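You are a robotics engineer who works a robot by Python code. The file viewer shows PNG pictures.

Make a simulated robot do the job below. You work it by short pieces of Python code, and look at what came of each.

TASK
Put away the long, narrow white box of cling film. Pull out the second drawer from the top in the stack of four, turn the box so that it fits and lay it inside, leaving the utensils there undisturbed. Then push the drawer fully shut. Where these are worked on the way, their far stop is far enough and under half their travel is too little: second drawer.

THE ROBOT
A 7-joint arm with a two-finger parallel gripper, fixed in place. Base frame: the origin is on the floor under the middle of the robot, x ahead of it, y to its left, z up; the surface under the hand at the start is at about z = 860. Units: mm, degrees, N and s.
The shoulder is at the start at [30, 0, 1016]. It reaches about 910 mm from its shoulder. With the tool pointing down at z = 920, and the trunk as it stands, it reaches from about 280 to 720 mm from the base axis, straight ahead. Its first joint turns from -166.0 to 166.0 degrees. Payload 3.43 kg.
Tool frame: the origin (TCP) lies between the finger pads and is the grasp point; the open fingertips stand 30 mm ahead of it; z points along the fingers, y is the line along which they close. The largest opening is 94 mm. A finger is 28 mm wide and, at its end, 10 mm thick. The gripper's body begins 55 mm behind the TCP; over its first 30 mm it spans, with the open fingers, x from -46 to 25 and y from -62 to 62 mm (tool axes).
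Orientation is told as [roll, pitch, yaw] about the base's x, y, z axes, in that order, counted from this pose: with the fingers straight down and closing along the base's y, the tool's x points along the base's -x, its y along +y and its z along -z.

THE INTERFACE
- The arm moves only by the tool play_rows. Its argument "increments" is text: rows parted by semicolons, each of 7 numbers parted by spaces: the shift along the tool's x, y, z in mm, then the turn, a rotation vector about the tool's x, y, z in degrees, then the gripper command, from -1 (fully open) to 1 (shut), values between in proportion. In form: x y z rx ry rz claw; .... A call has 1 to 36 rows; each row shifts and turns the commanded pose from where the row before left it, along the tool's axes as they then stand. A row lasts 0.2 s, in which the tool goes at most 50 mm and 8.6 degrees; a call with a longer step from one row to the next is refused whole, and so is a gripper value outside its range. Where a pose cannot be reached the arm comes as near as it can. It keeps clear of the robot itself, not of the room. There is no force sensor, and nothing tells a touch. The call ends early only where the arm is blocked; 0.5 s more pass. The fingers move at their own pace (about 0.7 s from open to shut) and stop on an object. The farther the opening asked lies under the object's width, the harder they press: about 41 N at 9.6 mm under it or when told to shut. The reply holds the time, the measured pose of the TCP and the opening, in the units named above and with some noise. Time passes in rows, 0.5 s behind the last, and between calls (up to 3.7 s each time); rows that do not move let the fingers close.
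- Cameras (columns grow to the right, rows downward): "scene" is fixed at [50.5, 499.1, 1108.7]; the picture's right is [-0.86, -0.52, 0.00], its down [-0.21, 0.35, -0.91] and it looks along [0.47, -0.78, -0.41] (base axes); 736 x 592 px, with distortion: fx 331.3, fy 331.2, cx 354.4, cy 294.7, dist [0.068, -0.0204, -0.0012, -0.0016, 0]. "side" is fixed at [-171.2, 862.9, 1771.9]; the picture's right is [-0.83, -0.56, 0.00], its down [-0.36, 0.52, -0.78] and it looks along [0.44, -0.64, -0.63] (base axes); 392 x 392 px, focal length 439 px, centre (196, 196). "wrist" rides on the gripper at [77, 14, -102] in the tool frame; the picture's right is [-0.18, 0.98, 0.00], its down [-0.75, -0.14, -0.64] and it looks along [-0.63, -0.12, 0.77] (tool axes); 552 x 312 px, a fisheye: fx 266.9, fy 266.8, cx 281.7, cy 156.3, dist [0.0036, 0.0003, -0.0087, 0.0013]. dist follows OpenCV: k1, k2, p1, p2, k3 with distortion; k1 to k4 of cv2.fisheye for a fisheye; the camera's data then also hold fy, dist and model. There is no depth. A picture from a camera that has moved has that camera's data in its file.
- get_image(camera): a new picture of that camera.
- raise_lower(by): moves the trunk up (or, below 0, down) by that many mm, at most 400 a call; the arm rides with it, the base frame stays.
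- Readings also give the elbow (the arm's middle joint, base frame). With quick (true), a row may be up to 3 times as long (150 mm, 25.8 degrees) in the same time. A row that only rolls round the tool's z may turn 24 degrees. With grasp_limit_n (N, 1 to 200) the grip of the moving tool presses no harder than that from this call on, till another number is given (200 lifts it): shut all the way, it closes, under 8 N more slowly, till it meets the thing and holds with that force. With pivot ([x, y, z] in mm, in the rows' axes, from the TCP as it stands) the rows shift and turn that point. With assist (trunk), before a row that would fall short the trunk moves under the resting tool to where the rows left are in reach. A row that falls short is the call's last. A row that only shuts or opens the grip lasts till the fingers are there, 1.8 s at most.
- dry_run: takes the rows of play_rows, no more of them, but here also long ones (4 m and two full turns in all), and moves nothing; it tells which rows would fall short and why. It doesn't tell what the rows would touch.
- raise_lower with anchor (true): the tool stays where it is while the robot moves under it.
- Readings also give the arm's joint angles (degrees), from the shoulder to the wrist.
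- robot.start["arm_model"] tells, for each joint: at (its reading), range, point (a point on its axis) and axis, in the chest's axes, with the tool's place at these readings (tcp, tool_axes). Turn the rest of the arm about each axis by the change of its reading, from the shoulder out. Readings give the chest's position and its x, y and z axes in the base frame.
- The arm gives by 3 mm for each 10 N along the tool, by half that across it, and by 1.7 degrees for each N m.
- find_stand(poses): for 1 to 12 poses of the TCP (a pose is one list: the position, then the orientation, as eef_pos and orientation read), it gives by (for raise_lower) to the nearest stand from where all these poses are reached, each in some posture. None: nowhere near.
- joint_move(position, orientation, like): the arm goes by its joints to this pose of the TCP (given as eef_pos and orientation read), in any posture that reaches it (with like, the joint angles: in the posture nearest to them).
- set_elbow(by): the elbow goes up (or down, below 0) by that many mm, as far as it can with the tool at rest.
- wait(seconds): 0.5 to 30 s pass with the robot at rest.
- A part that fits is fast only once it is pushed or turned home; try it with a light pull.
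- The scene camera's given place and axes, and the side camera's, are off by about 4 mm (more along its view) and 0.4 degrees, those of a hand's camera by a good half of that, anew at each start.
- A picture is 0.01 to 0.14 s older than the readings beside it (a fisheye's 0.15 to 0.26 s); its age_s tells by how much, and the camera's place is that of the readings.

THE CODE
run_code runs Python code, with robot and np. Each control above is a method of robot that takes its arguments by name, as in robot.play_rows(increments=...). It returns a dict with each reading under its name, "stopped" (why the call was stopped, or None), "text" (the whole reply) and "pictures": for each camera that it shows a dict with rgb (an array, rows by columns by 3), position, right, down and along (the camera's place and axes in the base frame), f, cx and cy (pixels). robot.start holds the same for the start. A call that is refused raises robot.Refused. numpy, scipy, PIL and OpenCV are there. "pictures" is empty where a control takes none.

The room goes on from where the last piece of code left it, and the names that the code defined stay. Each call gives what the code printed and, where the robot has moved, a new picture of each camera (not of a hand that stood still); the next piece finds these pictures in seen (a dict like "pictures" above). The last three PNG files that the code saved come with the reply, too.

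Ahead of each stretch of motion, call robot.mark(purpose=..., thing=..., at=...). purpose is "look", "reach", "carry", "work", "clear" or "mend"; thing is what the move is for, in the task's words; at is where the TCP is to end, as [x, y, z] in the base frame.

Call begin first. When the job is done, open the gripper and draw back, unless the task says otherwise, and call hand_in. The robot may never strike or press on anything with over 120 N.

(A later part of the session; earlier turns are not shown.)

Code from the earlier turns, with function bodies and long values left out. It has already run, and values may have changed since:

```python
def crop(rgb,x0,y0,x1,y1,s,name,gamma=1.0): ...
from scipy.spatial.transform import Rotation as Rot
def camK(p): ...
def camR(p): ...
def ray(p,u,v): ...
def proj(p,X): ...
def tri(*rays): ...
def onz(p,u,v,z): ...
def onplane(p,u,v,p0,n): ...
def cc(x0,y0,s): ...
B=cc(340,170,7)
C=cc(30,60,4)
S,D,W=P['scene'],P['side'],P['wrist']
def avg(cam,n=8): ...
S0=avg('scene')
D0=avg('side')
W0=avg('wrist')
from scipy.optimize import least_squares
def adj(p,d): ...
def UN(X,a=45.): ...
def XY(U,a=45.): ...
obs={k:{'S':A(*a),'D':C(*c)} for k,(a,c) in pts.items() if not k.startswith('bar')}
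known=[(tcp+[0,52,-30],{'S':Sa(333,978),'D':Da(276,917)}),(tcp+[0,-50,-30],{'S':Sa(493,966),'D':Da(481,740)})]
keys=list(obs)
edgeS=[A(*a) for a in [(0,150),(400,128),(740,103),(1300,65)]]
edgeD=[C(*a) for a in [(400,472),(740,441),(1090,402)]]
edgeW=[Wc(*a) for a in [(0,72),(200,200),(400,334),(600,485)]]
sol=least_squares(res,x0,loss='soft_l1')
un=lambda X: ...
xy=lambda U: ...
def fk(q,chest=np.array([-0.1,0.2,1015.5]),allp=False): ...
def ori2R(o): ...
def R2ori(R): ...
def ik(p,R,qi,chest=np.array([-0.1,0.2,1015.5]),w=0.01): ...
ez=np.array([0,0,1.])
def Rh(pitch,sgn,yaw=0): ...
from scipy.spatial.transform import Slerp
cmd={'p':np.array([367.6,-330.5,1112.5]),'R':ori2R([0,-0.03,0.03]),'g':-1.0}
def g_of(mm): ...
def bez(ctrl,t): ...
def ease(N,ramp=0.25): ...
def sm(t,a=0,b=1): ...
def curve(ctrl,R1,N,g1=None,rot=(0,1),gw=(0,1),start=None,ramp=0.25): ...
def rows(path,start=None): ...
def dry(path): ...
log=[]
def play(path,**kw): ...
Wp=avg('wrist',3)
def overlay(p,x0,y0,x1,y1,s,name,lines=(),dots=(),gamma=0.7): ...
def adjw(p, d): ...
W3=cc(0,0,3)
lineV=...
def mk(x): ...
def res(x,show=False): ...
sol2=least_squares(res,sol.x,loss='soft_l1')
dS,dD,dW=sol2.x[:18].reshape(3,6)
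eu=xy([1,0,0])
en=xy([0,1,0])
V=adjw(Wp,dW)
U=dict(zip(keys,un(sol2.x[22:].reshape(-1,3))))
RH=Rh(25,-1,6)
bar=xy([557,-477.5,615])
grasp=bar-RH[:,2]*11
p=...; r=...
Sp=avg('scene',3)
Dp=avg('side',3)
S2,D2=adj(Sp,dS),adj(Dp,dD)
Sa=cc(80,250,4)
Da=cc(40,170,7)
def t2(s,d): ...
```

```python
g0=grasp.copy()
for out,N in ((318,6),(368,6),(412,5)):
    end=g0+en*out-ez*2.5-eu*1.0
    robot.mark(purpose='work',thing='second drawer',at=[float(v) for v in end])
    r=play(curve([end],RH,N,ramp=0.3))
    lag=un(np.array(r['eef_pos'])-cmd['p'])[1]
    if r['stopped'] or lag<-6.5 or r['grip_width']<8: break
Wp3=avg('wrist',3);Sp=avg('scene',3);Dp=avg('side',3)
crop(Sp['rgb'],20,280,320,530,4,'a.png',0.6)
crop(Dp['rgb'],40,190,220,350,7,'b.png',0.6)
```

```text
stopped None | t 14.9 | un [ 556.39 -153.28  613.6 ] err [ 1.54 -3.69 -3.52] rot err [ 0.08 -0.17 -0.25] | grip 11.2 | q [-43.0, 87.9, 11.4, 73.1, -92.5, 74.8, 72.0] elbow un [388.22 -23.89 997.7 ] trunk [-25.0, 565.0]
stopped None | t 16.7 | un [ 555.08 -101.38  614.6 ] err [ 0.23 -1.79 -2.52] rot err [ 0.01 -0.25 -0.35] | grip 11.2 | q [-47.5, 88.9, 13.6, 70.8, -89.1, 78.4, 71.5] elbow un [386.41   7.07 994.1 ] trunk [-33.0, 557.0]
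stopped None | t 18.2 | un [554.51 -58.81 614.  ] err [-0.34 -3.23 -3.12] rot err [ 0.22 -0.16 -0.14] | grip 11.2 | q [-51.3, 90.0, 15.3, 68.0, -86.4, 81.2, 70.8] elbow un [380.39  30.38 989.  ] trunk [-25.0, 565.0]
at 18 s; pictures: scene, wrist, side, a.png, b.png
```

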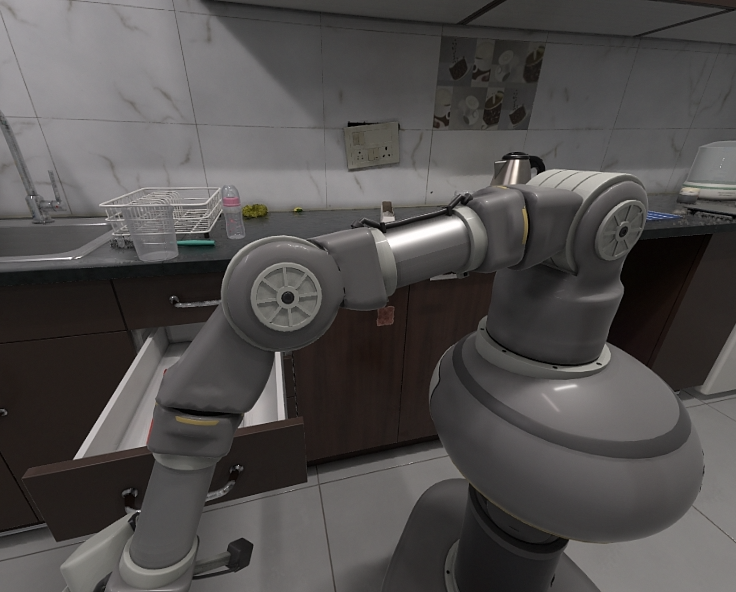

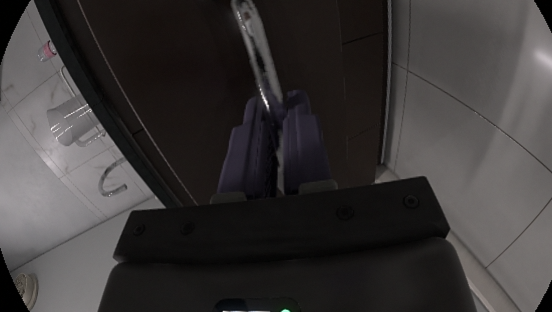

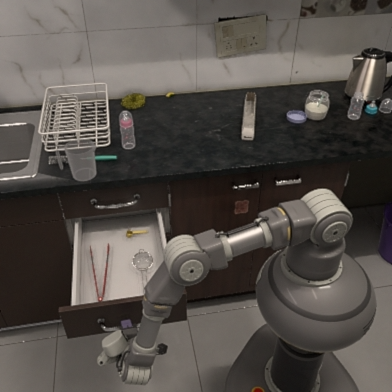

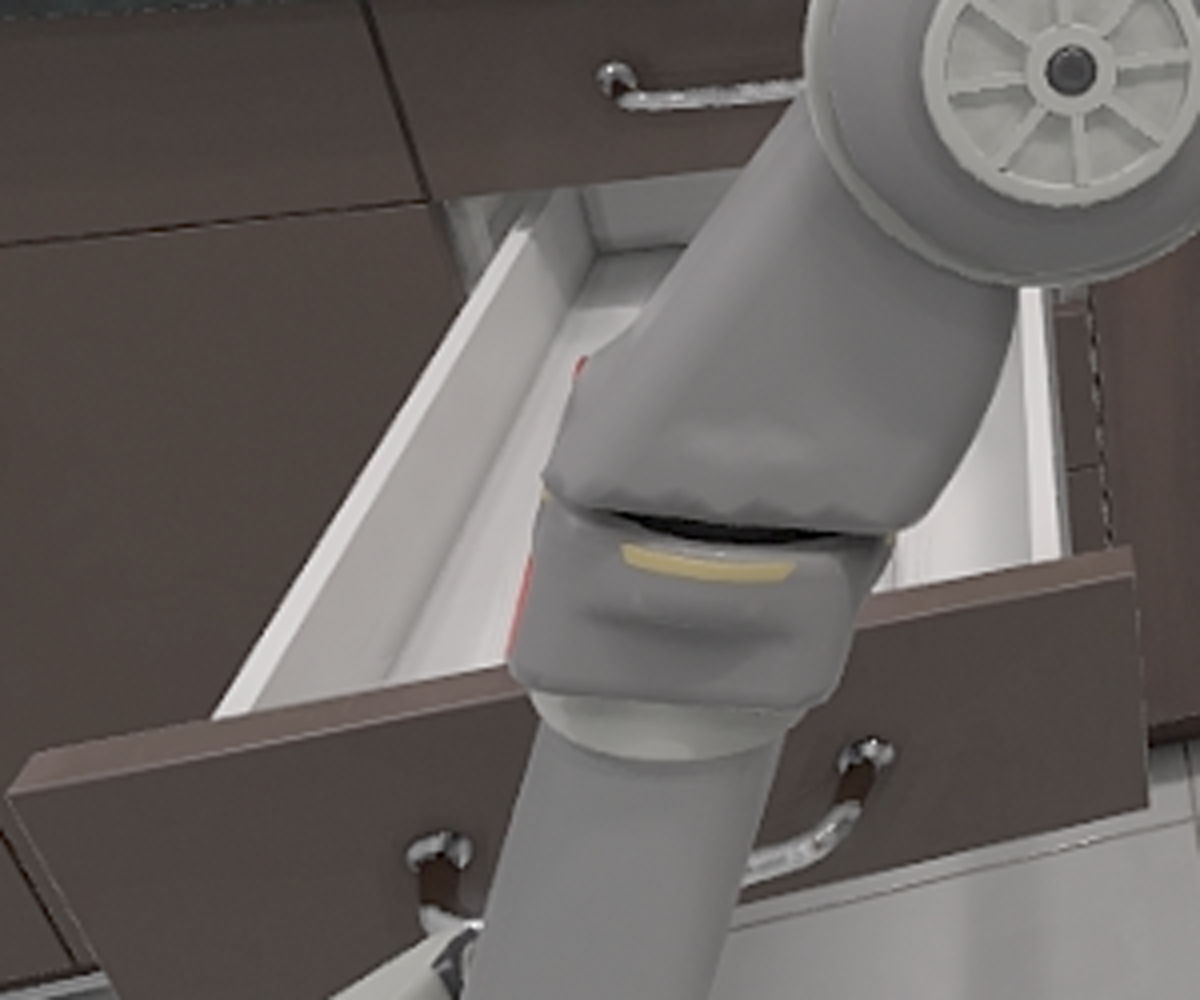

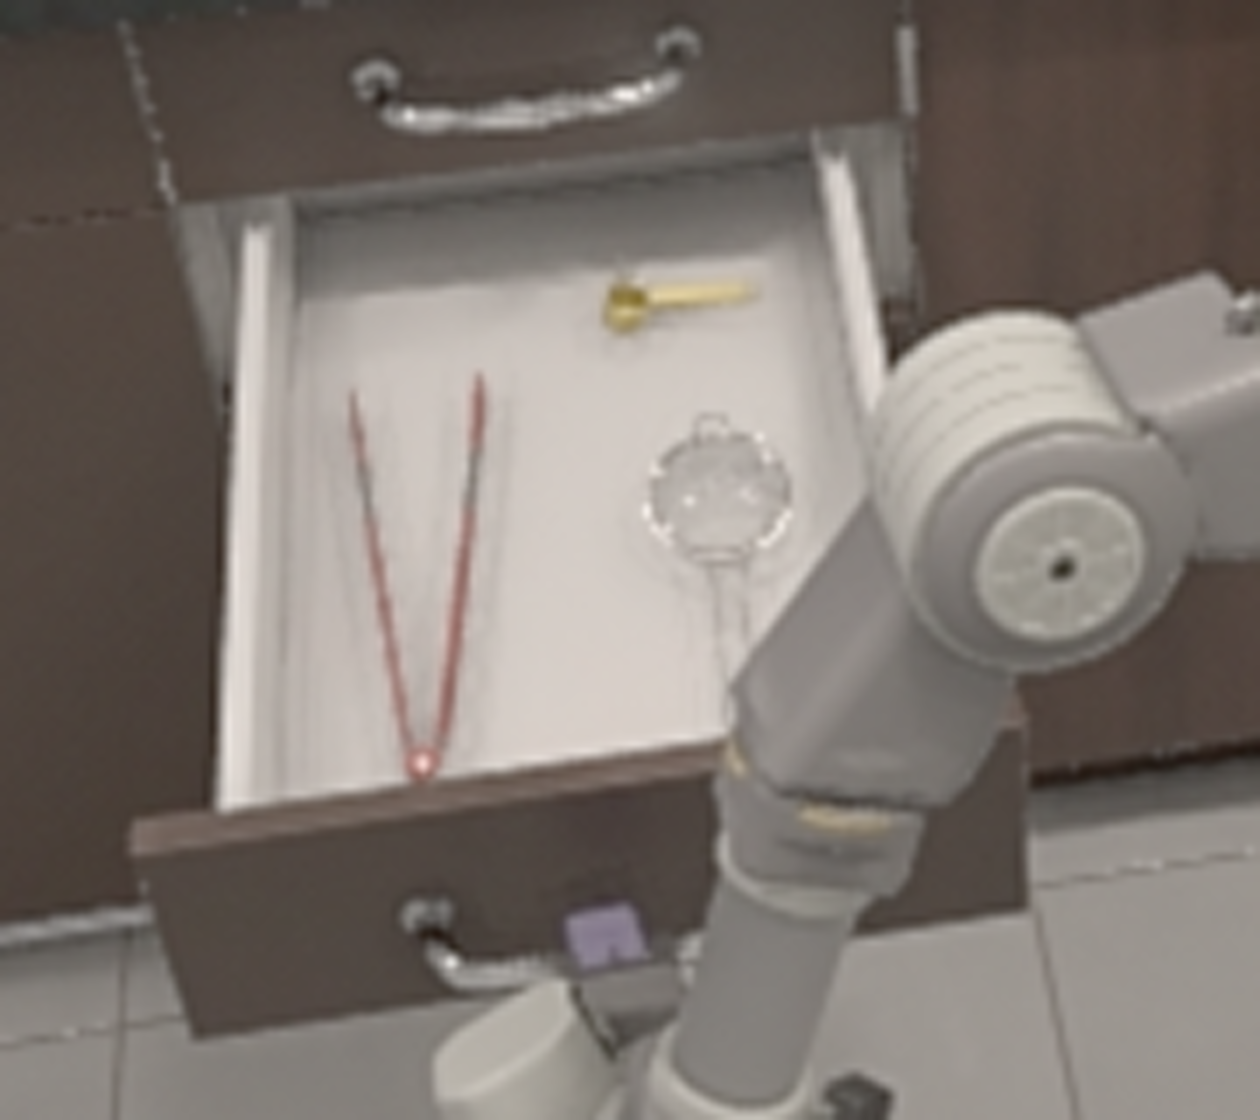

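```python
S3,D3=adj(Sp,dS),adj(Dp,dD)
Sa=cc(20,280,4);Da=cc(40,190,7)
print('front top corners',[un(onz(S3,*Sa(*a),684)) for a in [(7,797),(35,755),(1135,575),(1130,546)]],[un(onz(D3,*Da(*a),684)) for a in [(132,855),(135,826),(1025,722)]])
X,e=tri(ray(S3,*Sa(597,256)),ray(D3,*Da(297,218)));print('back left floor corner',un(X),e)
X,e=tri(ray(S3,*Sa(583,358)),ray(D3,*Da(352,392)));print('tong tip',un(X),e)
for z in (575,585):
    print(z,'back',un(onz(D3,*Da(297,218),z)),un(onz(D3,*Da(810,155),z)),un(onz(S3,*Sa(597,256),z)))
    print(z,'tongs',[un(onz(D3,*Da(*a),z)) for a in [(480,374),(474,480),(440,750),(352,392),(422,765)]])
    print(z,'spoon',[un(onz(D3,*Da(*a),z)) for a in [(603,308),(625,333),(757,292)]])
print('strainer',[un(onz(D3,*Da(*a),598)) for a in [(646,497),(793,497),(712,415),(720,565),(715,690)]])
D1,S1,W1=adj(D0,dD),adj(S0,dS),adjw(W0,dW)
for b,c in [((288,438),(847,320)),((386,438),(893,321)),((336,413),(871,308)),((300,220),(868,130)),((358,220),(900,130)),((308,324),(851,274)),((374,326),(889,275))]:
    X,e=tri(ray(S1,*B(*b)),ray(D1,*C(*c))); print(un(X),e,un(onz(S1,*B(*b),859)),un(onz(D1,*C(*c),859)))
Wb=cc(100,80,7)
for a,z in [((817,207),859),((943,330),859),((778,358),905),((873,452),905),((157,885),908),((165,790),859)]: print(a,un(onz(W1,*Wb(*a),z)))
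```

```text
front top corners [array([ 742.85, -108.18,  684.  ]), array([ 743.76, -125.13,  684.  ]), array([ 363.92, -109.04,  684.  ]), array([ 364.4, -125.8,  684. ])] [array([ 746.72, -111.75,  684.  ]), array([ 746.35, -126.65,  684.  ]), array([ 364.53, -113.17,  684.  ])]
back left floor corner [ 706.84 -629.96  572.4 ] [0.6, 0.6]
tong tip [ 670.13 -457.18  598.93] [0.3, 0.3]
575 back [ 705.96 -627.59  575.  ] [ 410.3 -629.2  575. ] [ 705.57 -624.6   575.  ]
575 tongs [array([ 605.79, -482.51,  575.  ]), array([ 610.87, -404.88,  575.  ]), array([ 631.16, -231.75,  575.  ]), array([ 674.08, -481.19,  575.  ]), array([ 639.76, -224.36,  575.  ])]
575 spoon [array([ 537.22, -521.96,  575.  ]), array([ 526.41, -500.03,  575.  ]), array([ 451.84, -519.37,  575.  ])]
585 back [ 704.11 -616.21  585.  ] [ 410.92 -617.81  585.  ] [ 699.53 -606.86  585.  ]
585 tongs [array([ 604.78, -472.35,  585.  ]), array([ 609.82, -395.37,  585.  ]), array([ 629.94, -223.69,  585.  ]), array([ 672.5 , -471.04,  585.  ]), array([ 638.46, -216.35,  585.  ])]
585 spoon [array([ 536.79, -511.46,  585.  ]), array([ 526.06, -489.72,  585.  ]), array([ 452.12, -508.9 ,  585.  ])]
strainer [array([ 522.37, -355.49,  598.  ]), array([ 448.56, -342.06,  598.  ]), array([ 484.45, -407.01,  598.  ]), array([ 489.07, -303.37,  598.  ]), array([ 498.1, -225.5,  598. ])]
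[  56.16 -659.95  863.28] [0.0, 0.0] [  50.43 -677.05  859.  ] [  54.16 -666.52  859.  ]
[  12.91 -650.84  862.91] [0.1, 0.1] [   7.08 -666.4   859.  ] [  10.8  -656.76  859.  ]
[  32.6  -662.67  872.57] [0.4, 0.4] [  12.77 -719.53  859.  ] [  25.43 -683.56  859.  ]
[ -42.21 -951.56  912.54] [1.1, 1.1] [ -159.55 -1298.26   859.  ] [  -73.96 -1057.08   859.  ]
[ -75.75 -946.9   911.94] [0.2, 0.2] [ -199.48 -1288.29   859.  ] [ -110.1  -1050.45   859.  ]
[  52.49 -659.23  913.75] [3.3, 3.3] [ -43.85 -931.99  859.  ] [  28.02 -749.67  859.  ]
[  19.51 -655.81  911.7 ] [0.1, 0.1] [ -77.77 -917.6   859.  ] [  -9.09 -740.9   859.  ]
(817, 207) [  14.11 -658.99  859.  ]
(943, 330) [  54.38 -672.39  859.  ]
(778, 358) [  19.31 -667.17  905.  ]
(873, 452) [  47.49 -677.87  905.  ]
(157, 885) [ -72.42 -954.79  908.  ]
(165, 790) [ -86.74 -978.44  859.  ]
at 18 s; pictures: none, as the robot has not moved
```

```python
def Rbox(ang,tilt):
    # ang: box axis (near->far) measured from -n toward -u; fingers lean toward the far end
    a=-en*np.cos(np.radians(ang))-eu*np.sin(np.radians(ang)); t=np.radians(tilt)
    z=a*np.sin(t)-ez*np.cos(t); x=-a*np.cos(t)-ez*np.sin(t)
    return np.array([x,np.cross(z,x),z]).T,a
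RG_,a_=Rbox(18,25)
bc=xy([-14,-813,859]); gp=bc-a_*25+ez*41; preb=gp-RG_[:,2]*60+ez*25
print(un(gp),un(preb),R2ori(RG_))
for tilt in (20,25,30):
  for off in (15,25,35):
    Rg,_=Rbox(18,tilt); q,e=ik(bc-a_*off+ez*41,Rg,np.array([60,60,0,40,0,60,0.])); print(tilt,off,q.round(0),round(e,1))
Rl=Slerp([0,1],Rot.from_matrix([RH,RG_]))(0.55).as_matrix(); print(un(Rl.T))
pl=xy([490,-170,880])
st=dict(cmd,g=g_of(40))
pa=[st]+curve([cmd['p']-RH[:,2]*110,xy([550,10,830]),pl],Rl,15,g1=g_of(85),gw=(0.25,0.7),rot=(0.15,1),start=st,ramp=0.3)
pb=curve([xy([330,-380,1040]),preb-RG_[:,2]*110,preb],RG_,20,start=pa[-1])
dry(pa+pb)
q=np.array(log[-1]['joint angles'])
for w in (pa+pb)[1::2]:
    q,e=ik(w['p'],w['R'],q); _,_,ps=fk(q,allp=True); print(un(w['p']).round(0),q.round(0),round(e,1),'elbow',un(ps[3]).round(0),'wrist',un(ps[5]).round(0))
def simcam(p,R):
    Rm=ori2R(log[0]['orientation']); q=dict(Wp)
    q['position']=p+R@(Rm.T@(Wp['position']-np.array(log[0]['eef_pos'])))
    for k in('right','down','along'): q[k]=R@Rm.T@Wp[k]
    return q
sc=simcam(pl,Rl)
print(proj(sc,xy([[563,-130,573],[563,-220,573],[563,-350,573],[563,-480,573],[500,-130,573],[630,-130,573]])),un(sc['position']))
```

```text
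[  -6.27 -789.22  900.  ] [   1.56 -765.11  979.38] [ -0.  -25.  -63.2]
20 15 [46. 78.  0. 12. -6. 70. 18.] 9.4
20 25 [45. 78. -3. 12. -3. 71. 18.] 1.6
20 35 [44. 70. -4. 29. -3. 62. 19.] 0.0
25 15 [44. 72. -5. 26. -3. 59. 19.] 0.0
25 25 [44. 67. -6. 36. -3. 54. 20.] 0.0
25 35 [43. 64. -6. 42. -3. 50. 20.] 0.0
30 15 [43. 66. -8. 40. -4. 46. 21.] 0.0
30 25 [42. 63. -8. 46. -3. 43. 21.] 0.0
30 35 [41. 60. -9. 51. -3. 40. 22.] 0.0
[[-0.53  0.67 -0.52]
 [ 0.82  0.26 -0.51]
 [-0.2  -0.7  -0.69]]
rows 36 max [49.5  7.7]
every row is in reach
[554. -51. 620.] [-52.  88.  16.  70. -86.  82.  71.] 0.0 elbow [382.  33. 991.] wrist [533. 134. 706.]
[551. -20. 645.] [-54.  85.  18.  72. -84.  85.  71.] 0.0 elbow [ 381.   47. 1012.] wrist [529. 165. 732.]
[545.  -1. 703.] [-53.  77.  20.  77. -79.  88.  75.] 0.0 elbow [ 378.   47. 1061.] wrist [534. 183. 794.]
[538. -15. 765.] [-50.  68.  22.  83. -73.  89.  83.] 0.0 elbow [ 370.   23. 1118.] wrist [545. 163. 865.]
[527. -53. 815.] [-44.  59.  23.  89. -68.  87.  92.] 0.0 elbow [ 352.  -12. 1171.] wrist [551. 116. 929.]
[ 512. -102.  852.] [-37.  51.  23.  94. -64.  82.  98.] 0.0 elbow [ 327.  -49. 1215.] wrist [547.  54. 981.]
[ 496. -150.  874.] [-31.  46.  22.  98. -62.  77. 101.] 0.0 elbow [ 302.  -77. 1243.] wrist [ 537.   -4. 1012.]
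[ 490. -170.  880.] [-28.  44.  22.  99. -62.  75. 102.] 0.0 elbow [ 293.  -87. 1252.] wrist [ 532.  -27. 1020.]
[ 474. -191.  895.] [-25.  41.  22. 103. -62.  73. 101.] 0.0 elbow [ 274.  -96. 1269.] wrist [ 516.  -50. 1038.]
[ 430. -246.  930.] [-17.  32.  20. 110. -61.  68.  99.] 0.0 elbow [ 224. -111. 1306.] wrist [ 473. -111. 1078.]
[ 372. -317.  965.] [ -7.  23.  17. 115. -60.  60.  92.] 0.0 elbow [ 167. -119. 1337.] wrist [ 416. -189. 1119.]
[ 310. -390.  993.] [  3.  17.  13. 115. -57.  52.  83.] 0.0 elbow [ 124. -122. 1352.] wrist [ 354. -270. 1153.]
[ 248. -464. 1014.] [ 14.  16.  10. 112. -51.  45.  70.] 0.0 elbow [  97. -135. 1355.] wrist [ 290. -351. 1180.]
[ 184. -538. 1028.] [ 26.  19.   9. 103. -42.  42.  56.] 0.0 elbow [  77. -166. 1347.] wrist [ 224. -433. 1200.]
[ 120. -614. 1034.] [ 38.  27.  11.  90. -34.  43.  44.] 0.0 elbow [  53. -215. 1324.] wrist [ 156. -516. 1210.]
[  57. -689. 1027.] [ 46.  38.  13.  71. -28.  49.  34.] 0.0 elbow [  25. -274. 1279.] wrist [  89. -599. 1208.]
[  11. -748. 1002.] [ 50.  52.  15.  51. -25.  56.  29.] 0.0 elbow [   6. -328. 1214.] wrist [  40. -663. 1186.]
[   2. -765.  979.] [ 50.  57.  15.  43. -24.  58.  28.] 0.0 elbow [   4. -346. 1183.] wrist [  28. -683. 1165.]
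[[ 468.86  -88.97]
 [ 430.8   -45.19]
 [ 387.22    6.37]
 [ 357.23   42.52]
 [ 418.2  -121.77]
 [ 513.35  -50.43]] [480.24 -44.12 902.87]
at 18 s; pictures: scene, wrist, side
```

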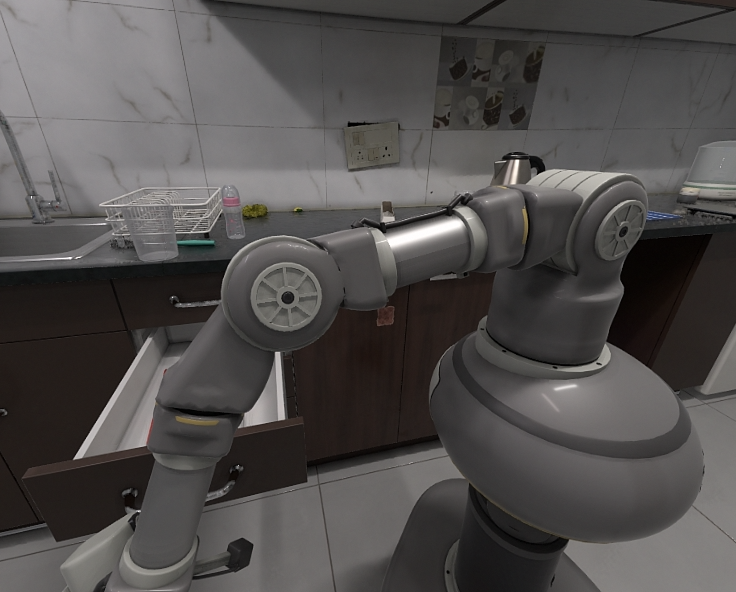

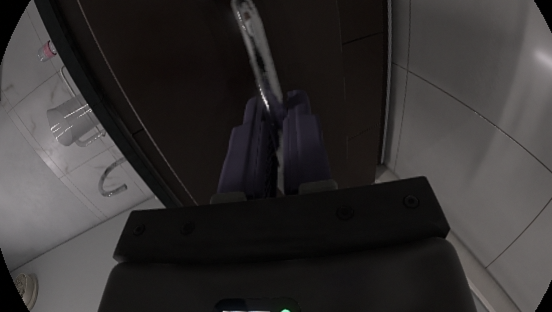

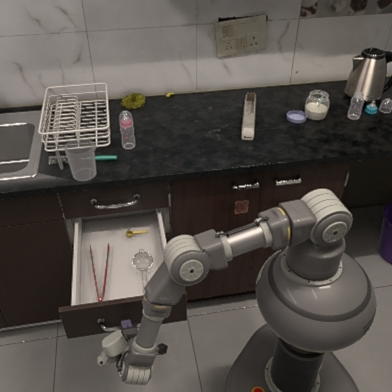

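```python
def ang(Ra,Rb): return np.degrees(Rot.from_matrix(Ra.T@Rb).magnitude())
print('direct',ang(RH,RG_))
pl=xy([410,-260,915])
for pitch in (55,65,75):
    for yaw in (0,-20,-35):
        Rl=Rot.from_euler('z',yaw,degrees=True).as_matrix()@Rh(pitch,-1,0)
        sc=simcam(pl,Rl)
        print(pitch,yaw,round(ang(RH,Rl)+ang(Rl,RG_)),un(sc['position']).round(0),proj(sc,xy([[563,-135,573],[563,-220,573],[563,-350,573],[563,-480,573],[520,-135,573]])).round(0).tolist())
```

```text
direct 111.79460053409463
55 0 137 [ 333. -191.  991.] [[479.0, 115.0], [432.0, 104.0], [363.0, 91.0], [303.0, 82.0], [485.0, 92.0]]
55 -20 128 [ 361. -169.  991.] [[511.0, 94.0], [462.0, 99.0], [393.0, 106.0], [334.0, 114.0], [508.0, 68.0]]
55 -35 126 [ 386. -159.  991.] [[528.0, 70.0], [483.0, 87.0], [417.0, 113.0], [362.0, 133.0], [518.0, 43.0]]
65 0 147 [ 333. -205. 1002.] [[446.0, 103.0], [400.0, 97.0], [330.0, 91.0], [269.0, 88.0], [450.0, 80.0]]
65 -20 135 [ 356. -182. 1002.] [[475.0, 79.0], [429.0, 88.0], [361.0, 103.0], [303.0, 117.0], [470.0, 55.0]]
65 -35 131 [ 378. -171. 1002.] [[491.0, 54.0], [448.0, 76.0], [385.0, 107.0], [333.0, 133.0], [479.0, 30.0]]
75 0 158 [ 333. -221. 1010.] [[413.0, 94.0], [367.0, 93.0], [298.0, 94.0], [236.0, 97.0], [415.0, 72.0]]
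75 -20 144 [ 351. -197. 1010.] [[439.0, 68.0], [395.0, 82.0], [329.0, 103.0], [273.0, 123.0], [433.0, 46.0]]
75 -35 138 [ 369. -184. 1010.] [[453.0, 43.0], [412.0, 68.0], [353.0, 104.0], [304.0, 136.0], [440.0, 22.0]]
at 18 s; pictures: none, as the robot has not moved
```

```python
pl=xy([425,-250,915]); Rl=Rot.from_euler('z',-28,degrees=True).as_matrix()@Rh(75,-1,0)
print(proj(simcam(pl,Rl),xy([[563,-135,573],[563,-220,573],[563,-350,573],[563,-480,573],[520,-135,573]])).round(0).tolist())
st=dict(cmd,g=g_of(40))
pa=[st]+curve([cmd['p']-RH[:,2]*120,xy([545,20,850]),pl],Rl,18,g1=-1,gw=(0.25,0.7),rot=(0.12,1),start=st,ramp=0.28)
s,mx=rows(pa);print(mx)
for w in pa[::2]: print(un(w['p']).round(0),un(w['p']+w['R'][:,2]*30).round(0))
t=robot.dry_run(increments=s)['text'];print(t)
if 'every row' in t:
    robot.mark(purpose='clear',thing='handle of the second drawer',at=[float(v) for v in pl])
    r=play(pa)
    Wl=avg('wrist',3);Sp=avg('scene',3);Dp=avg('side',3)
    crop(Wl['rgb'],200,0,552,240,4,'a.png',0.8)
    crop(Dp['rgb'],40,190,220,350,7,'b.png',0.6)
```

```text
[[439.0, 50.0], [396.0, 70.0], [333.0, 101.0], [281.0, 127.0], [428.0, 28.0]]
[33.6  5.8]
[555. -56. 617.] [558. -83. 605.]
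[553. -38. 627.] [556. -65. 615.]
[547.  -5. 668.] [550. -32. 655.]
[537.  -1. 733.] [538. -27. 717.]
[521. -30. 791.] [520. -52. 772.]
[501. -75. 837.] [499. -94. 813.]
[ 478. -128.  871.] [ 475. -142.  845.]
[ 454. -185.  896.] [ 450. -195.  868.]
[ 433. -232.  910.] [ 429. -239.  882.]
[ 425. -250.  915.] [ 421. -257.  886.]
every row is in reach
stopped None | t 22.9 | un [ 425.49 -251.03  914.2 ] err [ 0.49 -1.03 -0.8 ] rot err [ 0.03 -0.1  -0.1 ] | grip 94.0 | q [10.0, 34.7, 41.7, 107.6, -45.5, 57.8, 39.4] elbow un [ 172.22 -192.73 1307.6 ] trunk [-33.0, 557.0]
at 23 s; pictures: scene, wrist, side, a.png, b.png
```

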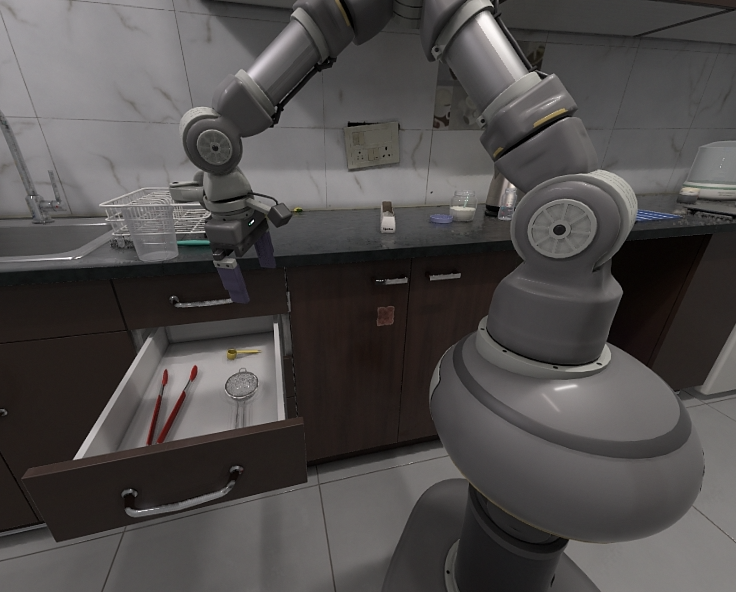

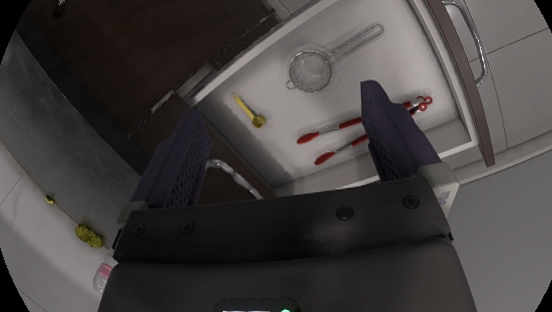

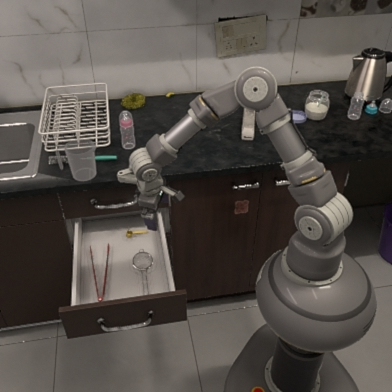

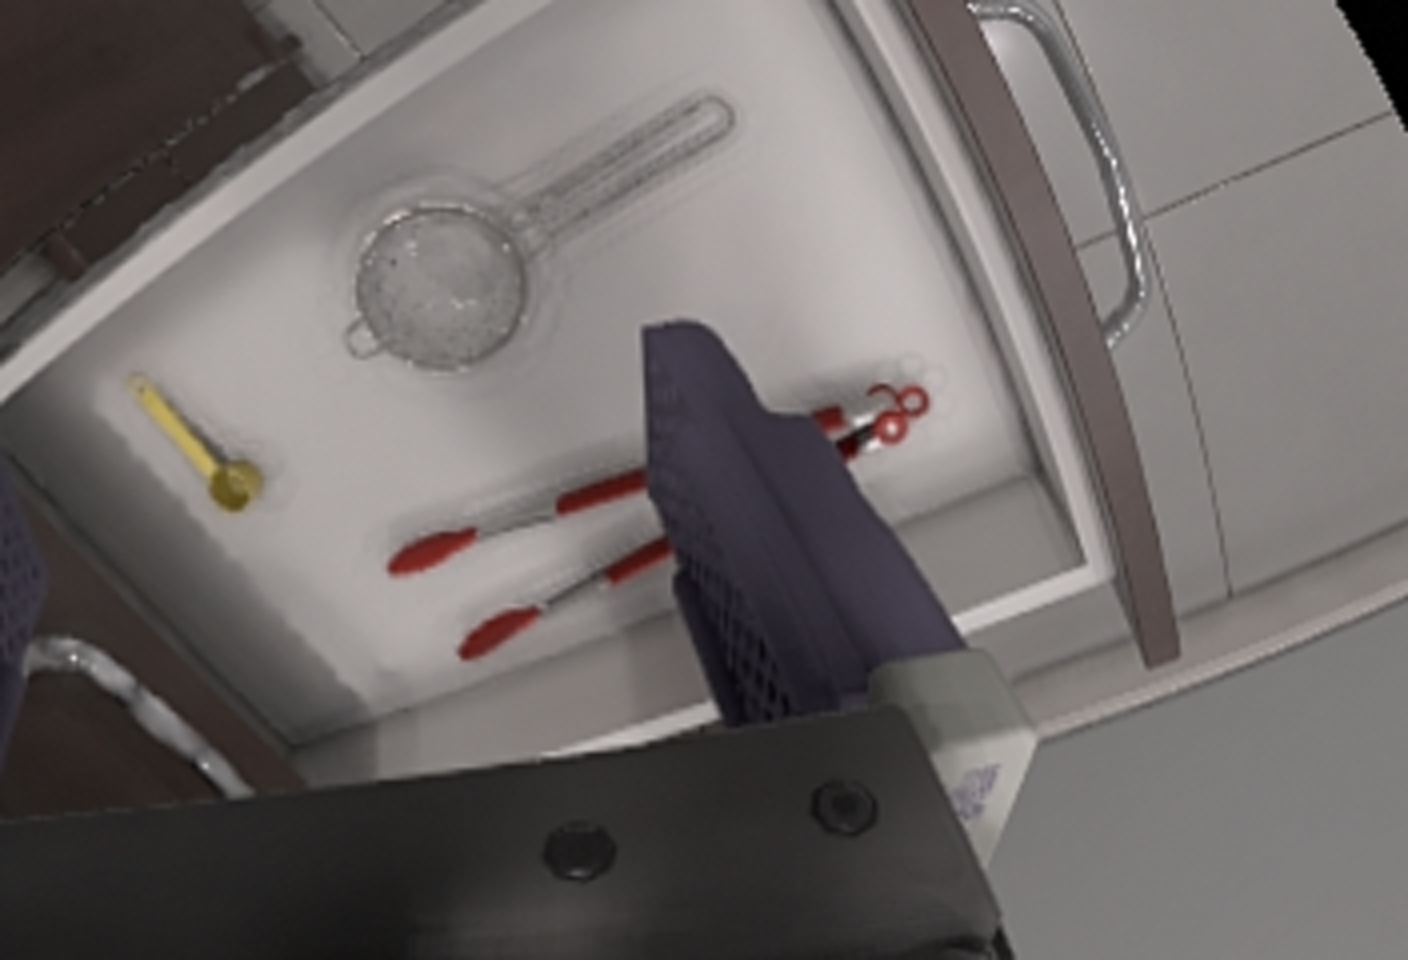

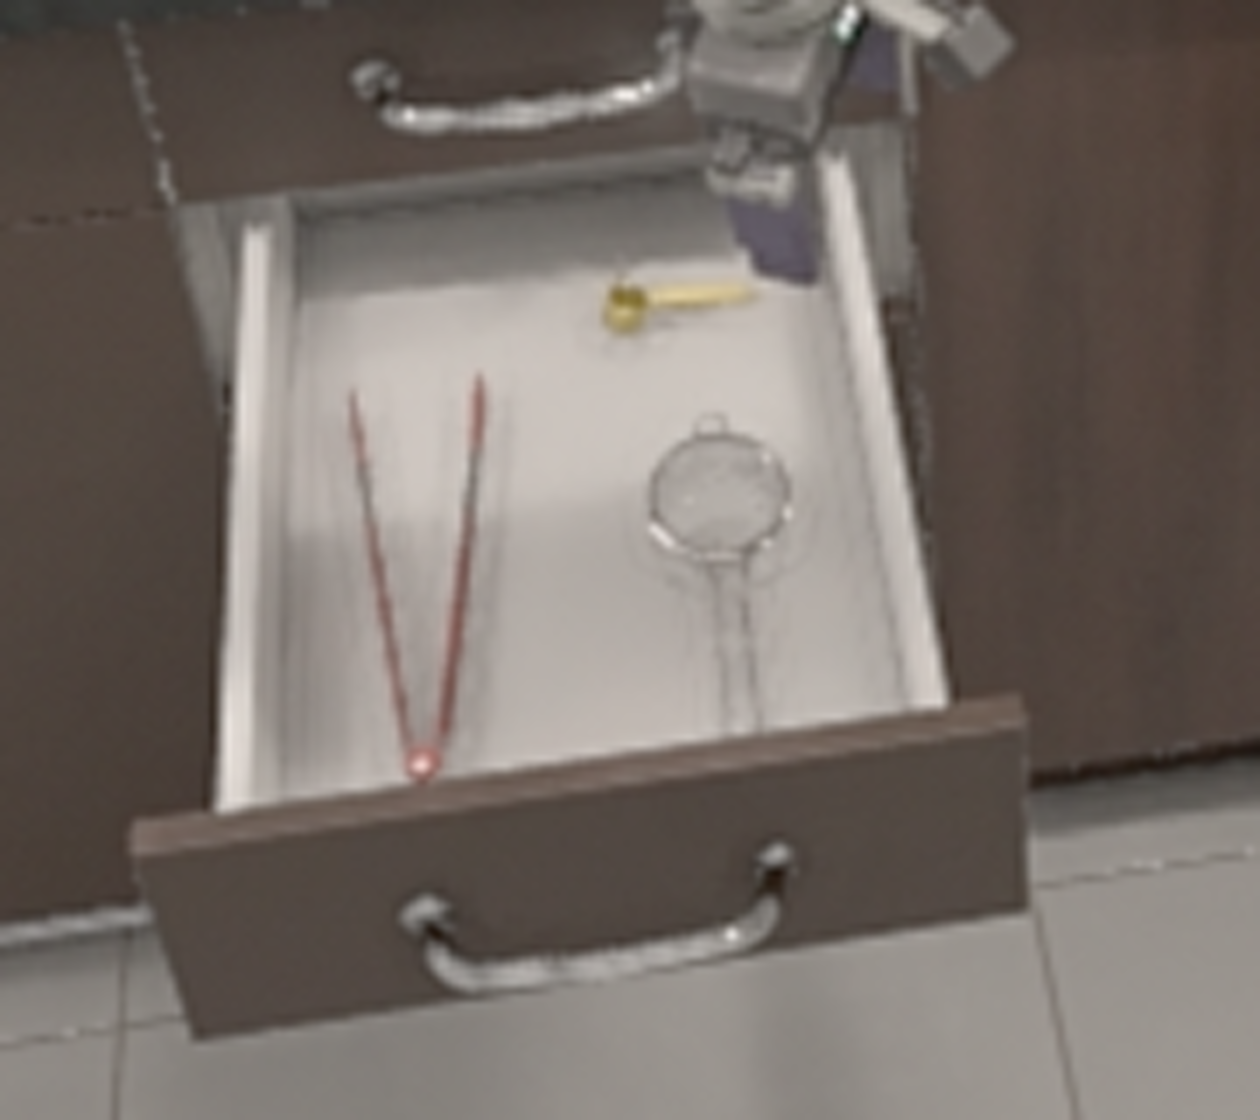

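```python
Sl,Dl=Sp,Dp
S4,D4,W4=adj(Sl,dS),adj(Dl,dD),adjw(Wl,dW)
Wa=cc(200,0,4);Da=cc(40,190,7)
crop(Sl['rgb'],100,310,320,470,6,'a.png',0.7)
for k,w,d in [('backL',(294,746),(297,218)),('spoon end',(133,377),(758,292)),('spoon bowl',(234,488),(624,305)),('tipR',(388,570),(480,374)),('tipL',(460,655),(352,392)),('strainer',(441,288),(720,497)),('hook',(353,343),(710,417)),('ring',(890,428),(422,765)),('front top L out',(1181,655),(132,855)),('front top L in',(1149,667),(135,826))]:
    X,e=tri(ray(W4,*Wa(*w)),ray(D4,*Da(*d)));print(k,un(X),e)
for z in (570,575): print(z,'floor front L',un(onz(W4,*Wa(1030,473),z)),un(onz(W4,*Wa(830,10),z)),'back L',un(onz(W4,*Wa(294,746),z)))
print('inner top',un(onz(W4,*Wa(1085,563),650)),un(onz(W4,*Wa(860,40),650)))
print('strainer',[un(onz(W4,*Wa(*a),598)) for a in [(470,367),(490,355),(510,335),(440,372),(410,208)]],un(onz(W4,*Wa(733,115),580)))
print('tongs',[un(onz(W4,*Wa(*a),574)) for a in [(388,566),(430,536),(560,496),(640,470),(820,408)]])
```

```text
backL [ 706.28 -629.6   572.91] [0.2, 0.2]
spoon end [ 450.41 -534.75  559.58] [0.6, 0.6]
spoon bowl [ 525.56 -513.84  583.6 ] [0.5, 0.5]
tipR [ 604.59 -467.34  590.91] [0.8, 0.8]
tipL [ 672.19 -467.22  590.08] [1.0, 1.0]
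strainer [ 485.9  -345.34  602.38] [0.8, 0.8]
hook [ 485.13 -389.76  613.92] [0.6, 0.6]
ring [ 637.75 -206.45  598.9 ] [1.4, 1.4]
front top L out [ 748.05 -114.76  681.28] [0.9, 0.9]
front top L in [ 748.05 -130.5   680.76] [1.3, 1.3]
570 floor front L [ 712.37 -152.05  570.  ] [ 471.15 -147.72  570.  ] back L [ 708.27 -632.22  570.  ]
575 floor front L [ 708.61 -152.34  575.  ] [ 470.1  -148.06  575.  ] back L [ 704.55 -627.11  575.  ]
inner top [ 707.6  -145.34  650.  ] [ 467.69 -149.21  650.  ]
strainer [array([ 525.72, -359.04,  598.  ]), array([ 525.21, -347.86,  598.  ]), array([ 521.46, -334.68,  598.  ]), array([ 521.03, -372.29,  598.  ]), array([ 451.26, -336.84,  598.  ])] [ 488.63 -205.07  580.  ]
tongs [array([ 612.07, -478.05,  574.  ]), array([ 606.24, -445.2 ,  574.  ]), array([ 616.48, -371.03,  574.  ]), array([ 621.5 , -327.96,  574.  ]), array([ 630.09, -235.17,  574.  ])]
at 23 s; pictures: a.png
```

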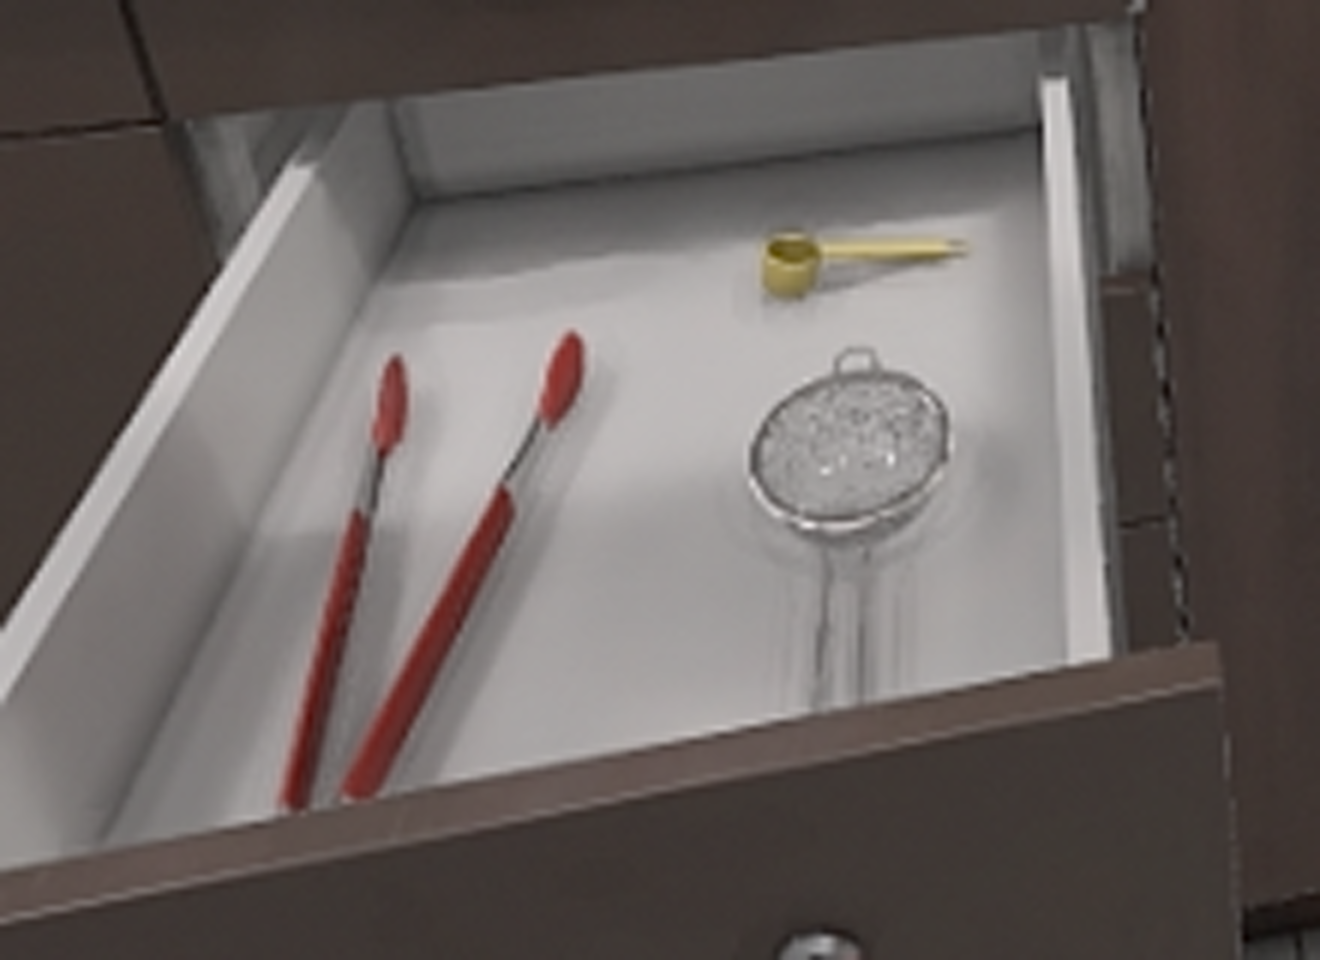

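```python
pb=curve([xy([300,-410,1010]),preb-RG_[:,2]*90,preb],RG_,22,g1=g_of(84),rot=(0,0.92))
s,mx=rows(pb);print(mx)
for w in pb[::2]: print(un(w['p']).round(0))
t=robot.dry_run(increments=s)['text'];print(t)
if 'every row' in t:
    robot.mark(purpose='reach',thing='box of cling film',at=[float(v) for v in gp])
    r=play(pb)
    Wb1=avg('wrist',3);Sp=avg('scene',3);Dp=avg('side',3)
    crop(Wb1['rgb'],120,0,460,240,4,'a.png',0.9)
    crop(Sp['rgb'],330,100,470,260,7,'b.png',0.7)
```

```text
[38.4  6.1]
[ 422. -254.  917.]
[ 398. -284.  933.]
[ 357. -334.  956.]
[ 309. -391.  976.]
[ 261. -448.  992.]
[ 212. -506. 1005.]
[ 162. -564. 1015.]
[ 113. -622. 1020.]
[  64. -681. 1018.]
[  21. -734. 1006.]
[   3. -763.  984.]
every row is in reach
stopped None | t 27.7 | un [   0.69 -766.93  978.5 ] err [-0.87 -1.82 -0.88] rot err [ 0.18  0.09 -0.2 ] | grip 85.2 | q [52.0, 58.1, 21.0, 42.4, -30.0, 59.6, 29.7] elbow un [  -5.94 -346.29 1179.7 ] trunk [-25.0, 565.0]
at 28 s; pictures: scene, wrist, side, a.png, b.png
```

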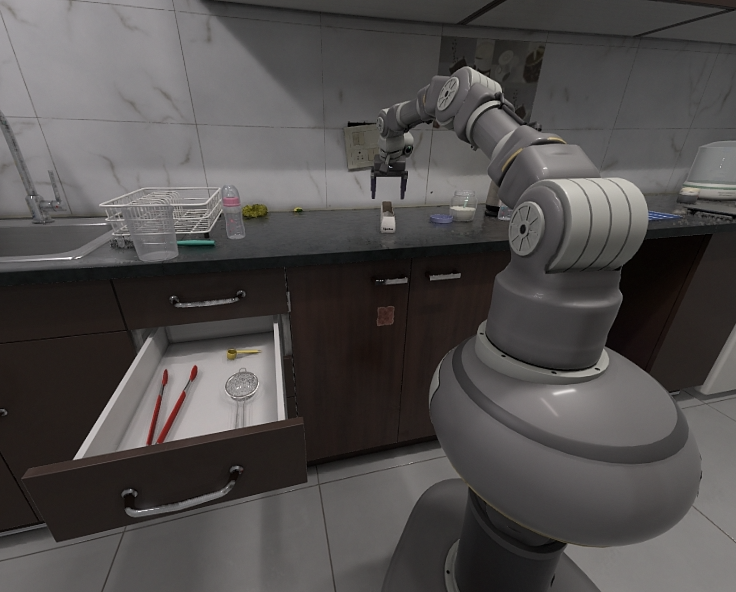

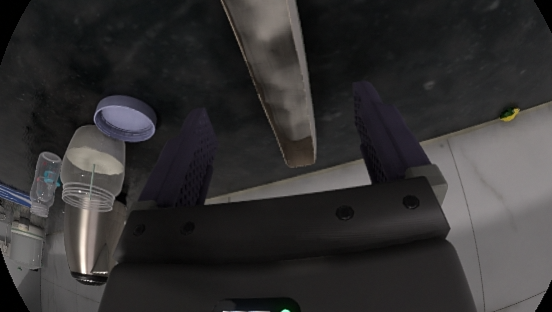

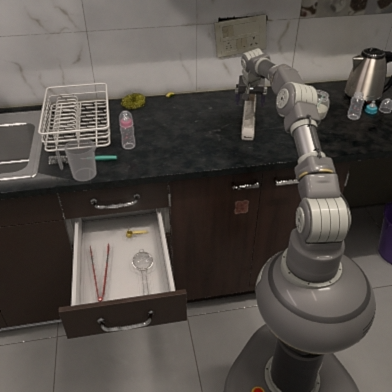

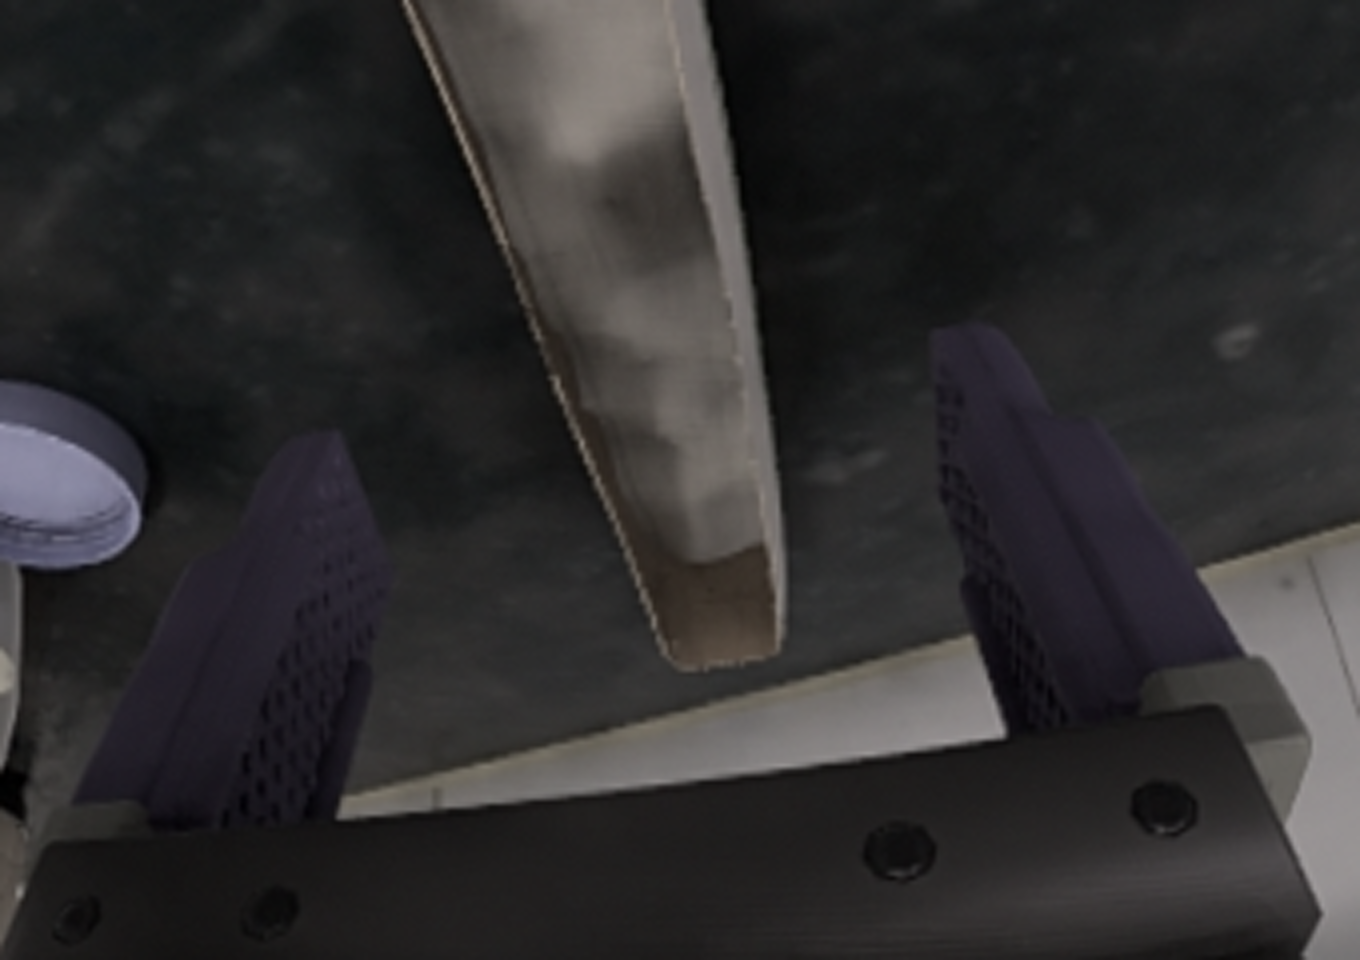

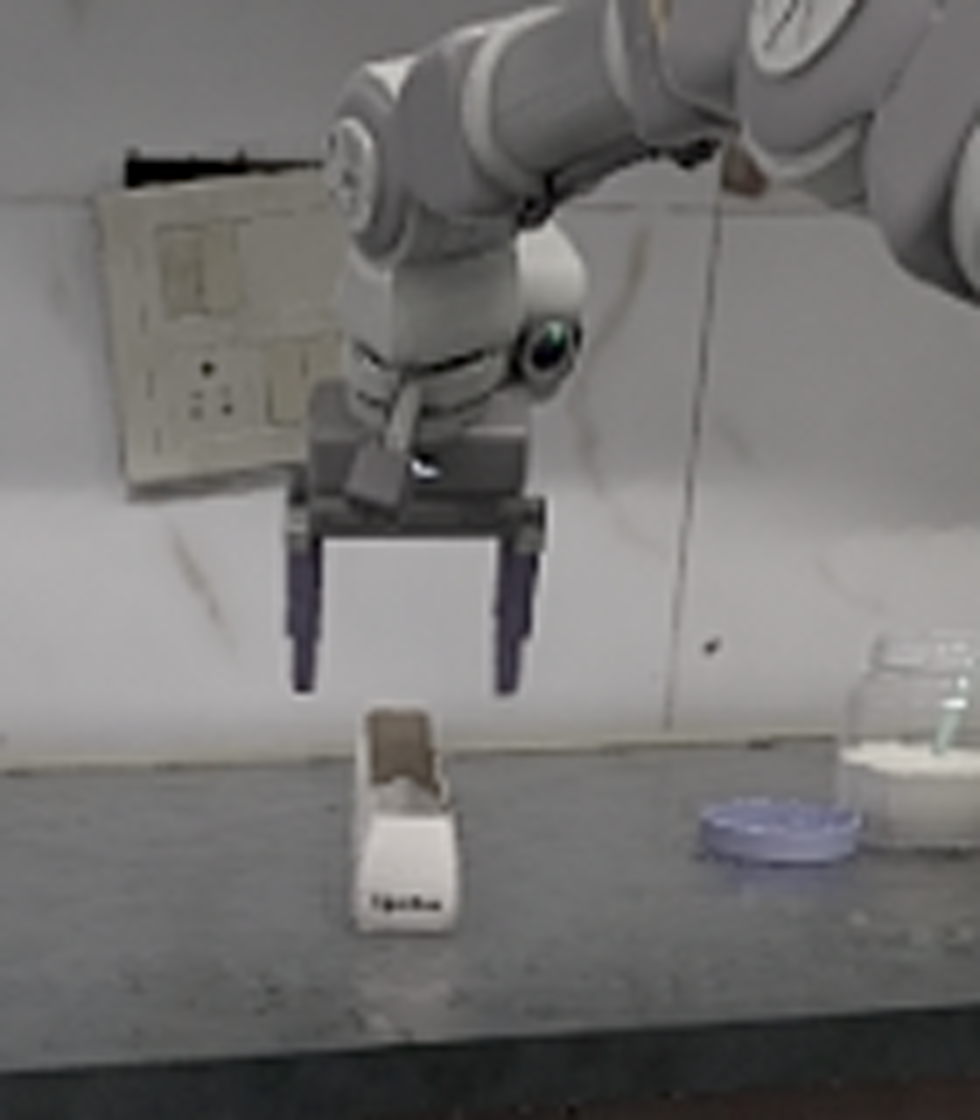

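```python
W5=adjw(Wb1,dW);S5=adj(Sp,dS);Wa=cc(120,0,4);Sa=cc(330,100,7)
ay=np.cross(ez,a_)  # across the box
print('ay',un(ay),'tool y',un(RG_[:,1]))
bx=lambda X:np.array([np.dot(X-bc,a_),np.dot(X-bc,ay),X[2]]).round(1)
for w,s in [((778,655),(369,711)),((676,668),(427,711))]:
    X,e=tri(ray(W5,*Wa(*w)),ray(S5,*Sa(*s)));print('far top',bx(X),e)
for z in (900,910):
    print(z,'left rim',[bx(onz(W5,*Wa(*a),z)) for a in [(405,0),(490,205),(555,380),(640,590),(668,655)]])
    print(z,'right rim',[bx(onz(W5,*Wa(*a),z)) for a in [(668,0),(700,200),(738,360),(765,540),(778,640)]])
for z in (859,875):
    print(z,'right outer',[bx(onz(W5,*Wa(*a),z)) for a in [(705,0),(738,180),(762,340),(780,500),(786,600)]])
print('scene near end',bx(onz(S5,*Sa(357,930),859)),bx(onz(S5,*Sa(458,930),859)))
print('side near end',bx(onz(D1,*C(847,320),859)),bx(onz(D1,*C(893,321),859)))
print('wrist0 near end',bx(onz(W1,*Wb(817,207),859)),bx(onz(W1,*Wb(943,330),859)), bx(onz(W1,*Wb(778,358),908)),bx(onz(W1,*Wb(873,452),908)))
for k,(s,w) in {'logo':((407,903),(875,290)),'topL':((372,815),(873,452)),'topR':((447,815),(778,358))}.items():
    X,e=tri(ray(W1,*Wb(*w)),ray(S5,*Sa(*s)));print(k,bx(X),e)
print('tcp',bx(np.array(r['eef_pos'])))
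e=np.array(r['eef_pos']);Rm=ori2R(r['orientation'])
print('fingers in scene',(proj(S5,[e+Rm@[0,47.5,30],e+Rm@[0,-47.5,30]])-[330,100]+.5)*7)
print('finger tips in wrist',(proj(W5,[e+Rm@[14,42.5,30],e+Rm@[14,-42.5,30]])-[120,0]+.5)*4,(proj(Wb1,[e+Rm@[14,42.5,30],e+Rm@[14,-42.5,30]])-[120,0]+.5)*4)
```

```text
ay [ 0.95 -0.31 -0.  ] tool y [ 0.95 -0.31  0.  ]
far top [149.5  13.2 910.6] [2.1, 2.1]
far top [142.5 -18.9 912.5] [2.1, 2.1]
900 left rim [array([-85.4, -25.3, 900. ]), array([-40.6, -24.9, 900. ]), array([ 11.1, -25.9, 900. ]), array([112.1, -25.9, 900. ]), array([161.2, -25.4, 900. ])]
900 right rim [array([-75.1,  12.5, 900. ]), array([-32.3,  11.3, 900. ]), array([ 14.7,  13. , 900. ]), array([ 93.6,  12.5, 900. ]), array([161.7,  11.7, 900. ])]
910 left rim [array([-90.7, -22.6, 910. ]), array([-49.1, -22.2, 910. ]), array([ -0.9, -23.2, 910. ]), array([ 93.1, -23.2, 910. ]), array([138.8, -22.6, 910. ])]
910 right rim [array([-81.2,  12.6, 910. ]), array([-41.3,  11.5, 910. ]), array([  2.5,  13.1, 910. ]), array([ 75.9,  12.6, 910. ]), array([139.3,  11.8, 910. ])]
859 right outer [array([-48.8,  19.1, 859. ]), array([  0.4,  19.9, 859. ]), array([ 58.2,  20.1, 859. ]), array([141. ,  19.1, 859. ]), array([216.4,  16.7, 859. ])]
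875 right outer [array([-58.6,  18.6, 875. ]), array([-13.7,  19.3, 875. ]), array([ 39.1,  19.5, 875. ]), array([114.8,  18.7, 875. ]), array([183.7,  16.4, 875. ])]
scene near end [-153.1   19.7  859. ] [-149.7  -26.   859. ]
side near end [-160.4   19.6  859. ] [-156.3  -24.7  859. ]
wrist0 near end [-155.2  -20.9  859. ] [-154.9   21.6  859. ] [-151.   -14.4  908. ] [-149.6   15.4  908. ]
logo [-158.4   -1.8  873. ] [0.4, 0.4]
topL [-150.8   14.7  909.9] [0.2, 0.2]
topR [-153.9  -17.   911.6] [1.3, 1.3]
tcp [-48.4  -0.3 978.5]
fingers in scene [[307.78 681.72]
 [505.9  683.72]]
finger tips in wrist [[935.46 299.83]
 [356.42 397.64]] [[933.05 317.99]
 [338.61 418.24]]
at 28 s; pictures: none, as the robot has not moved
```

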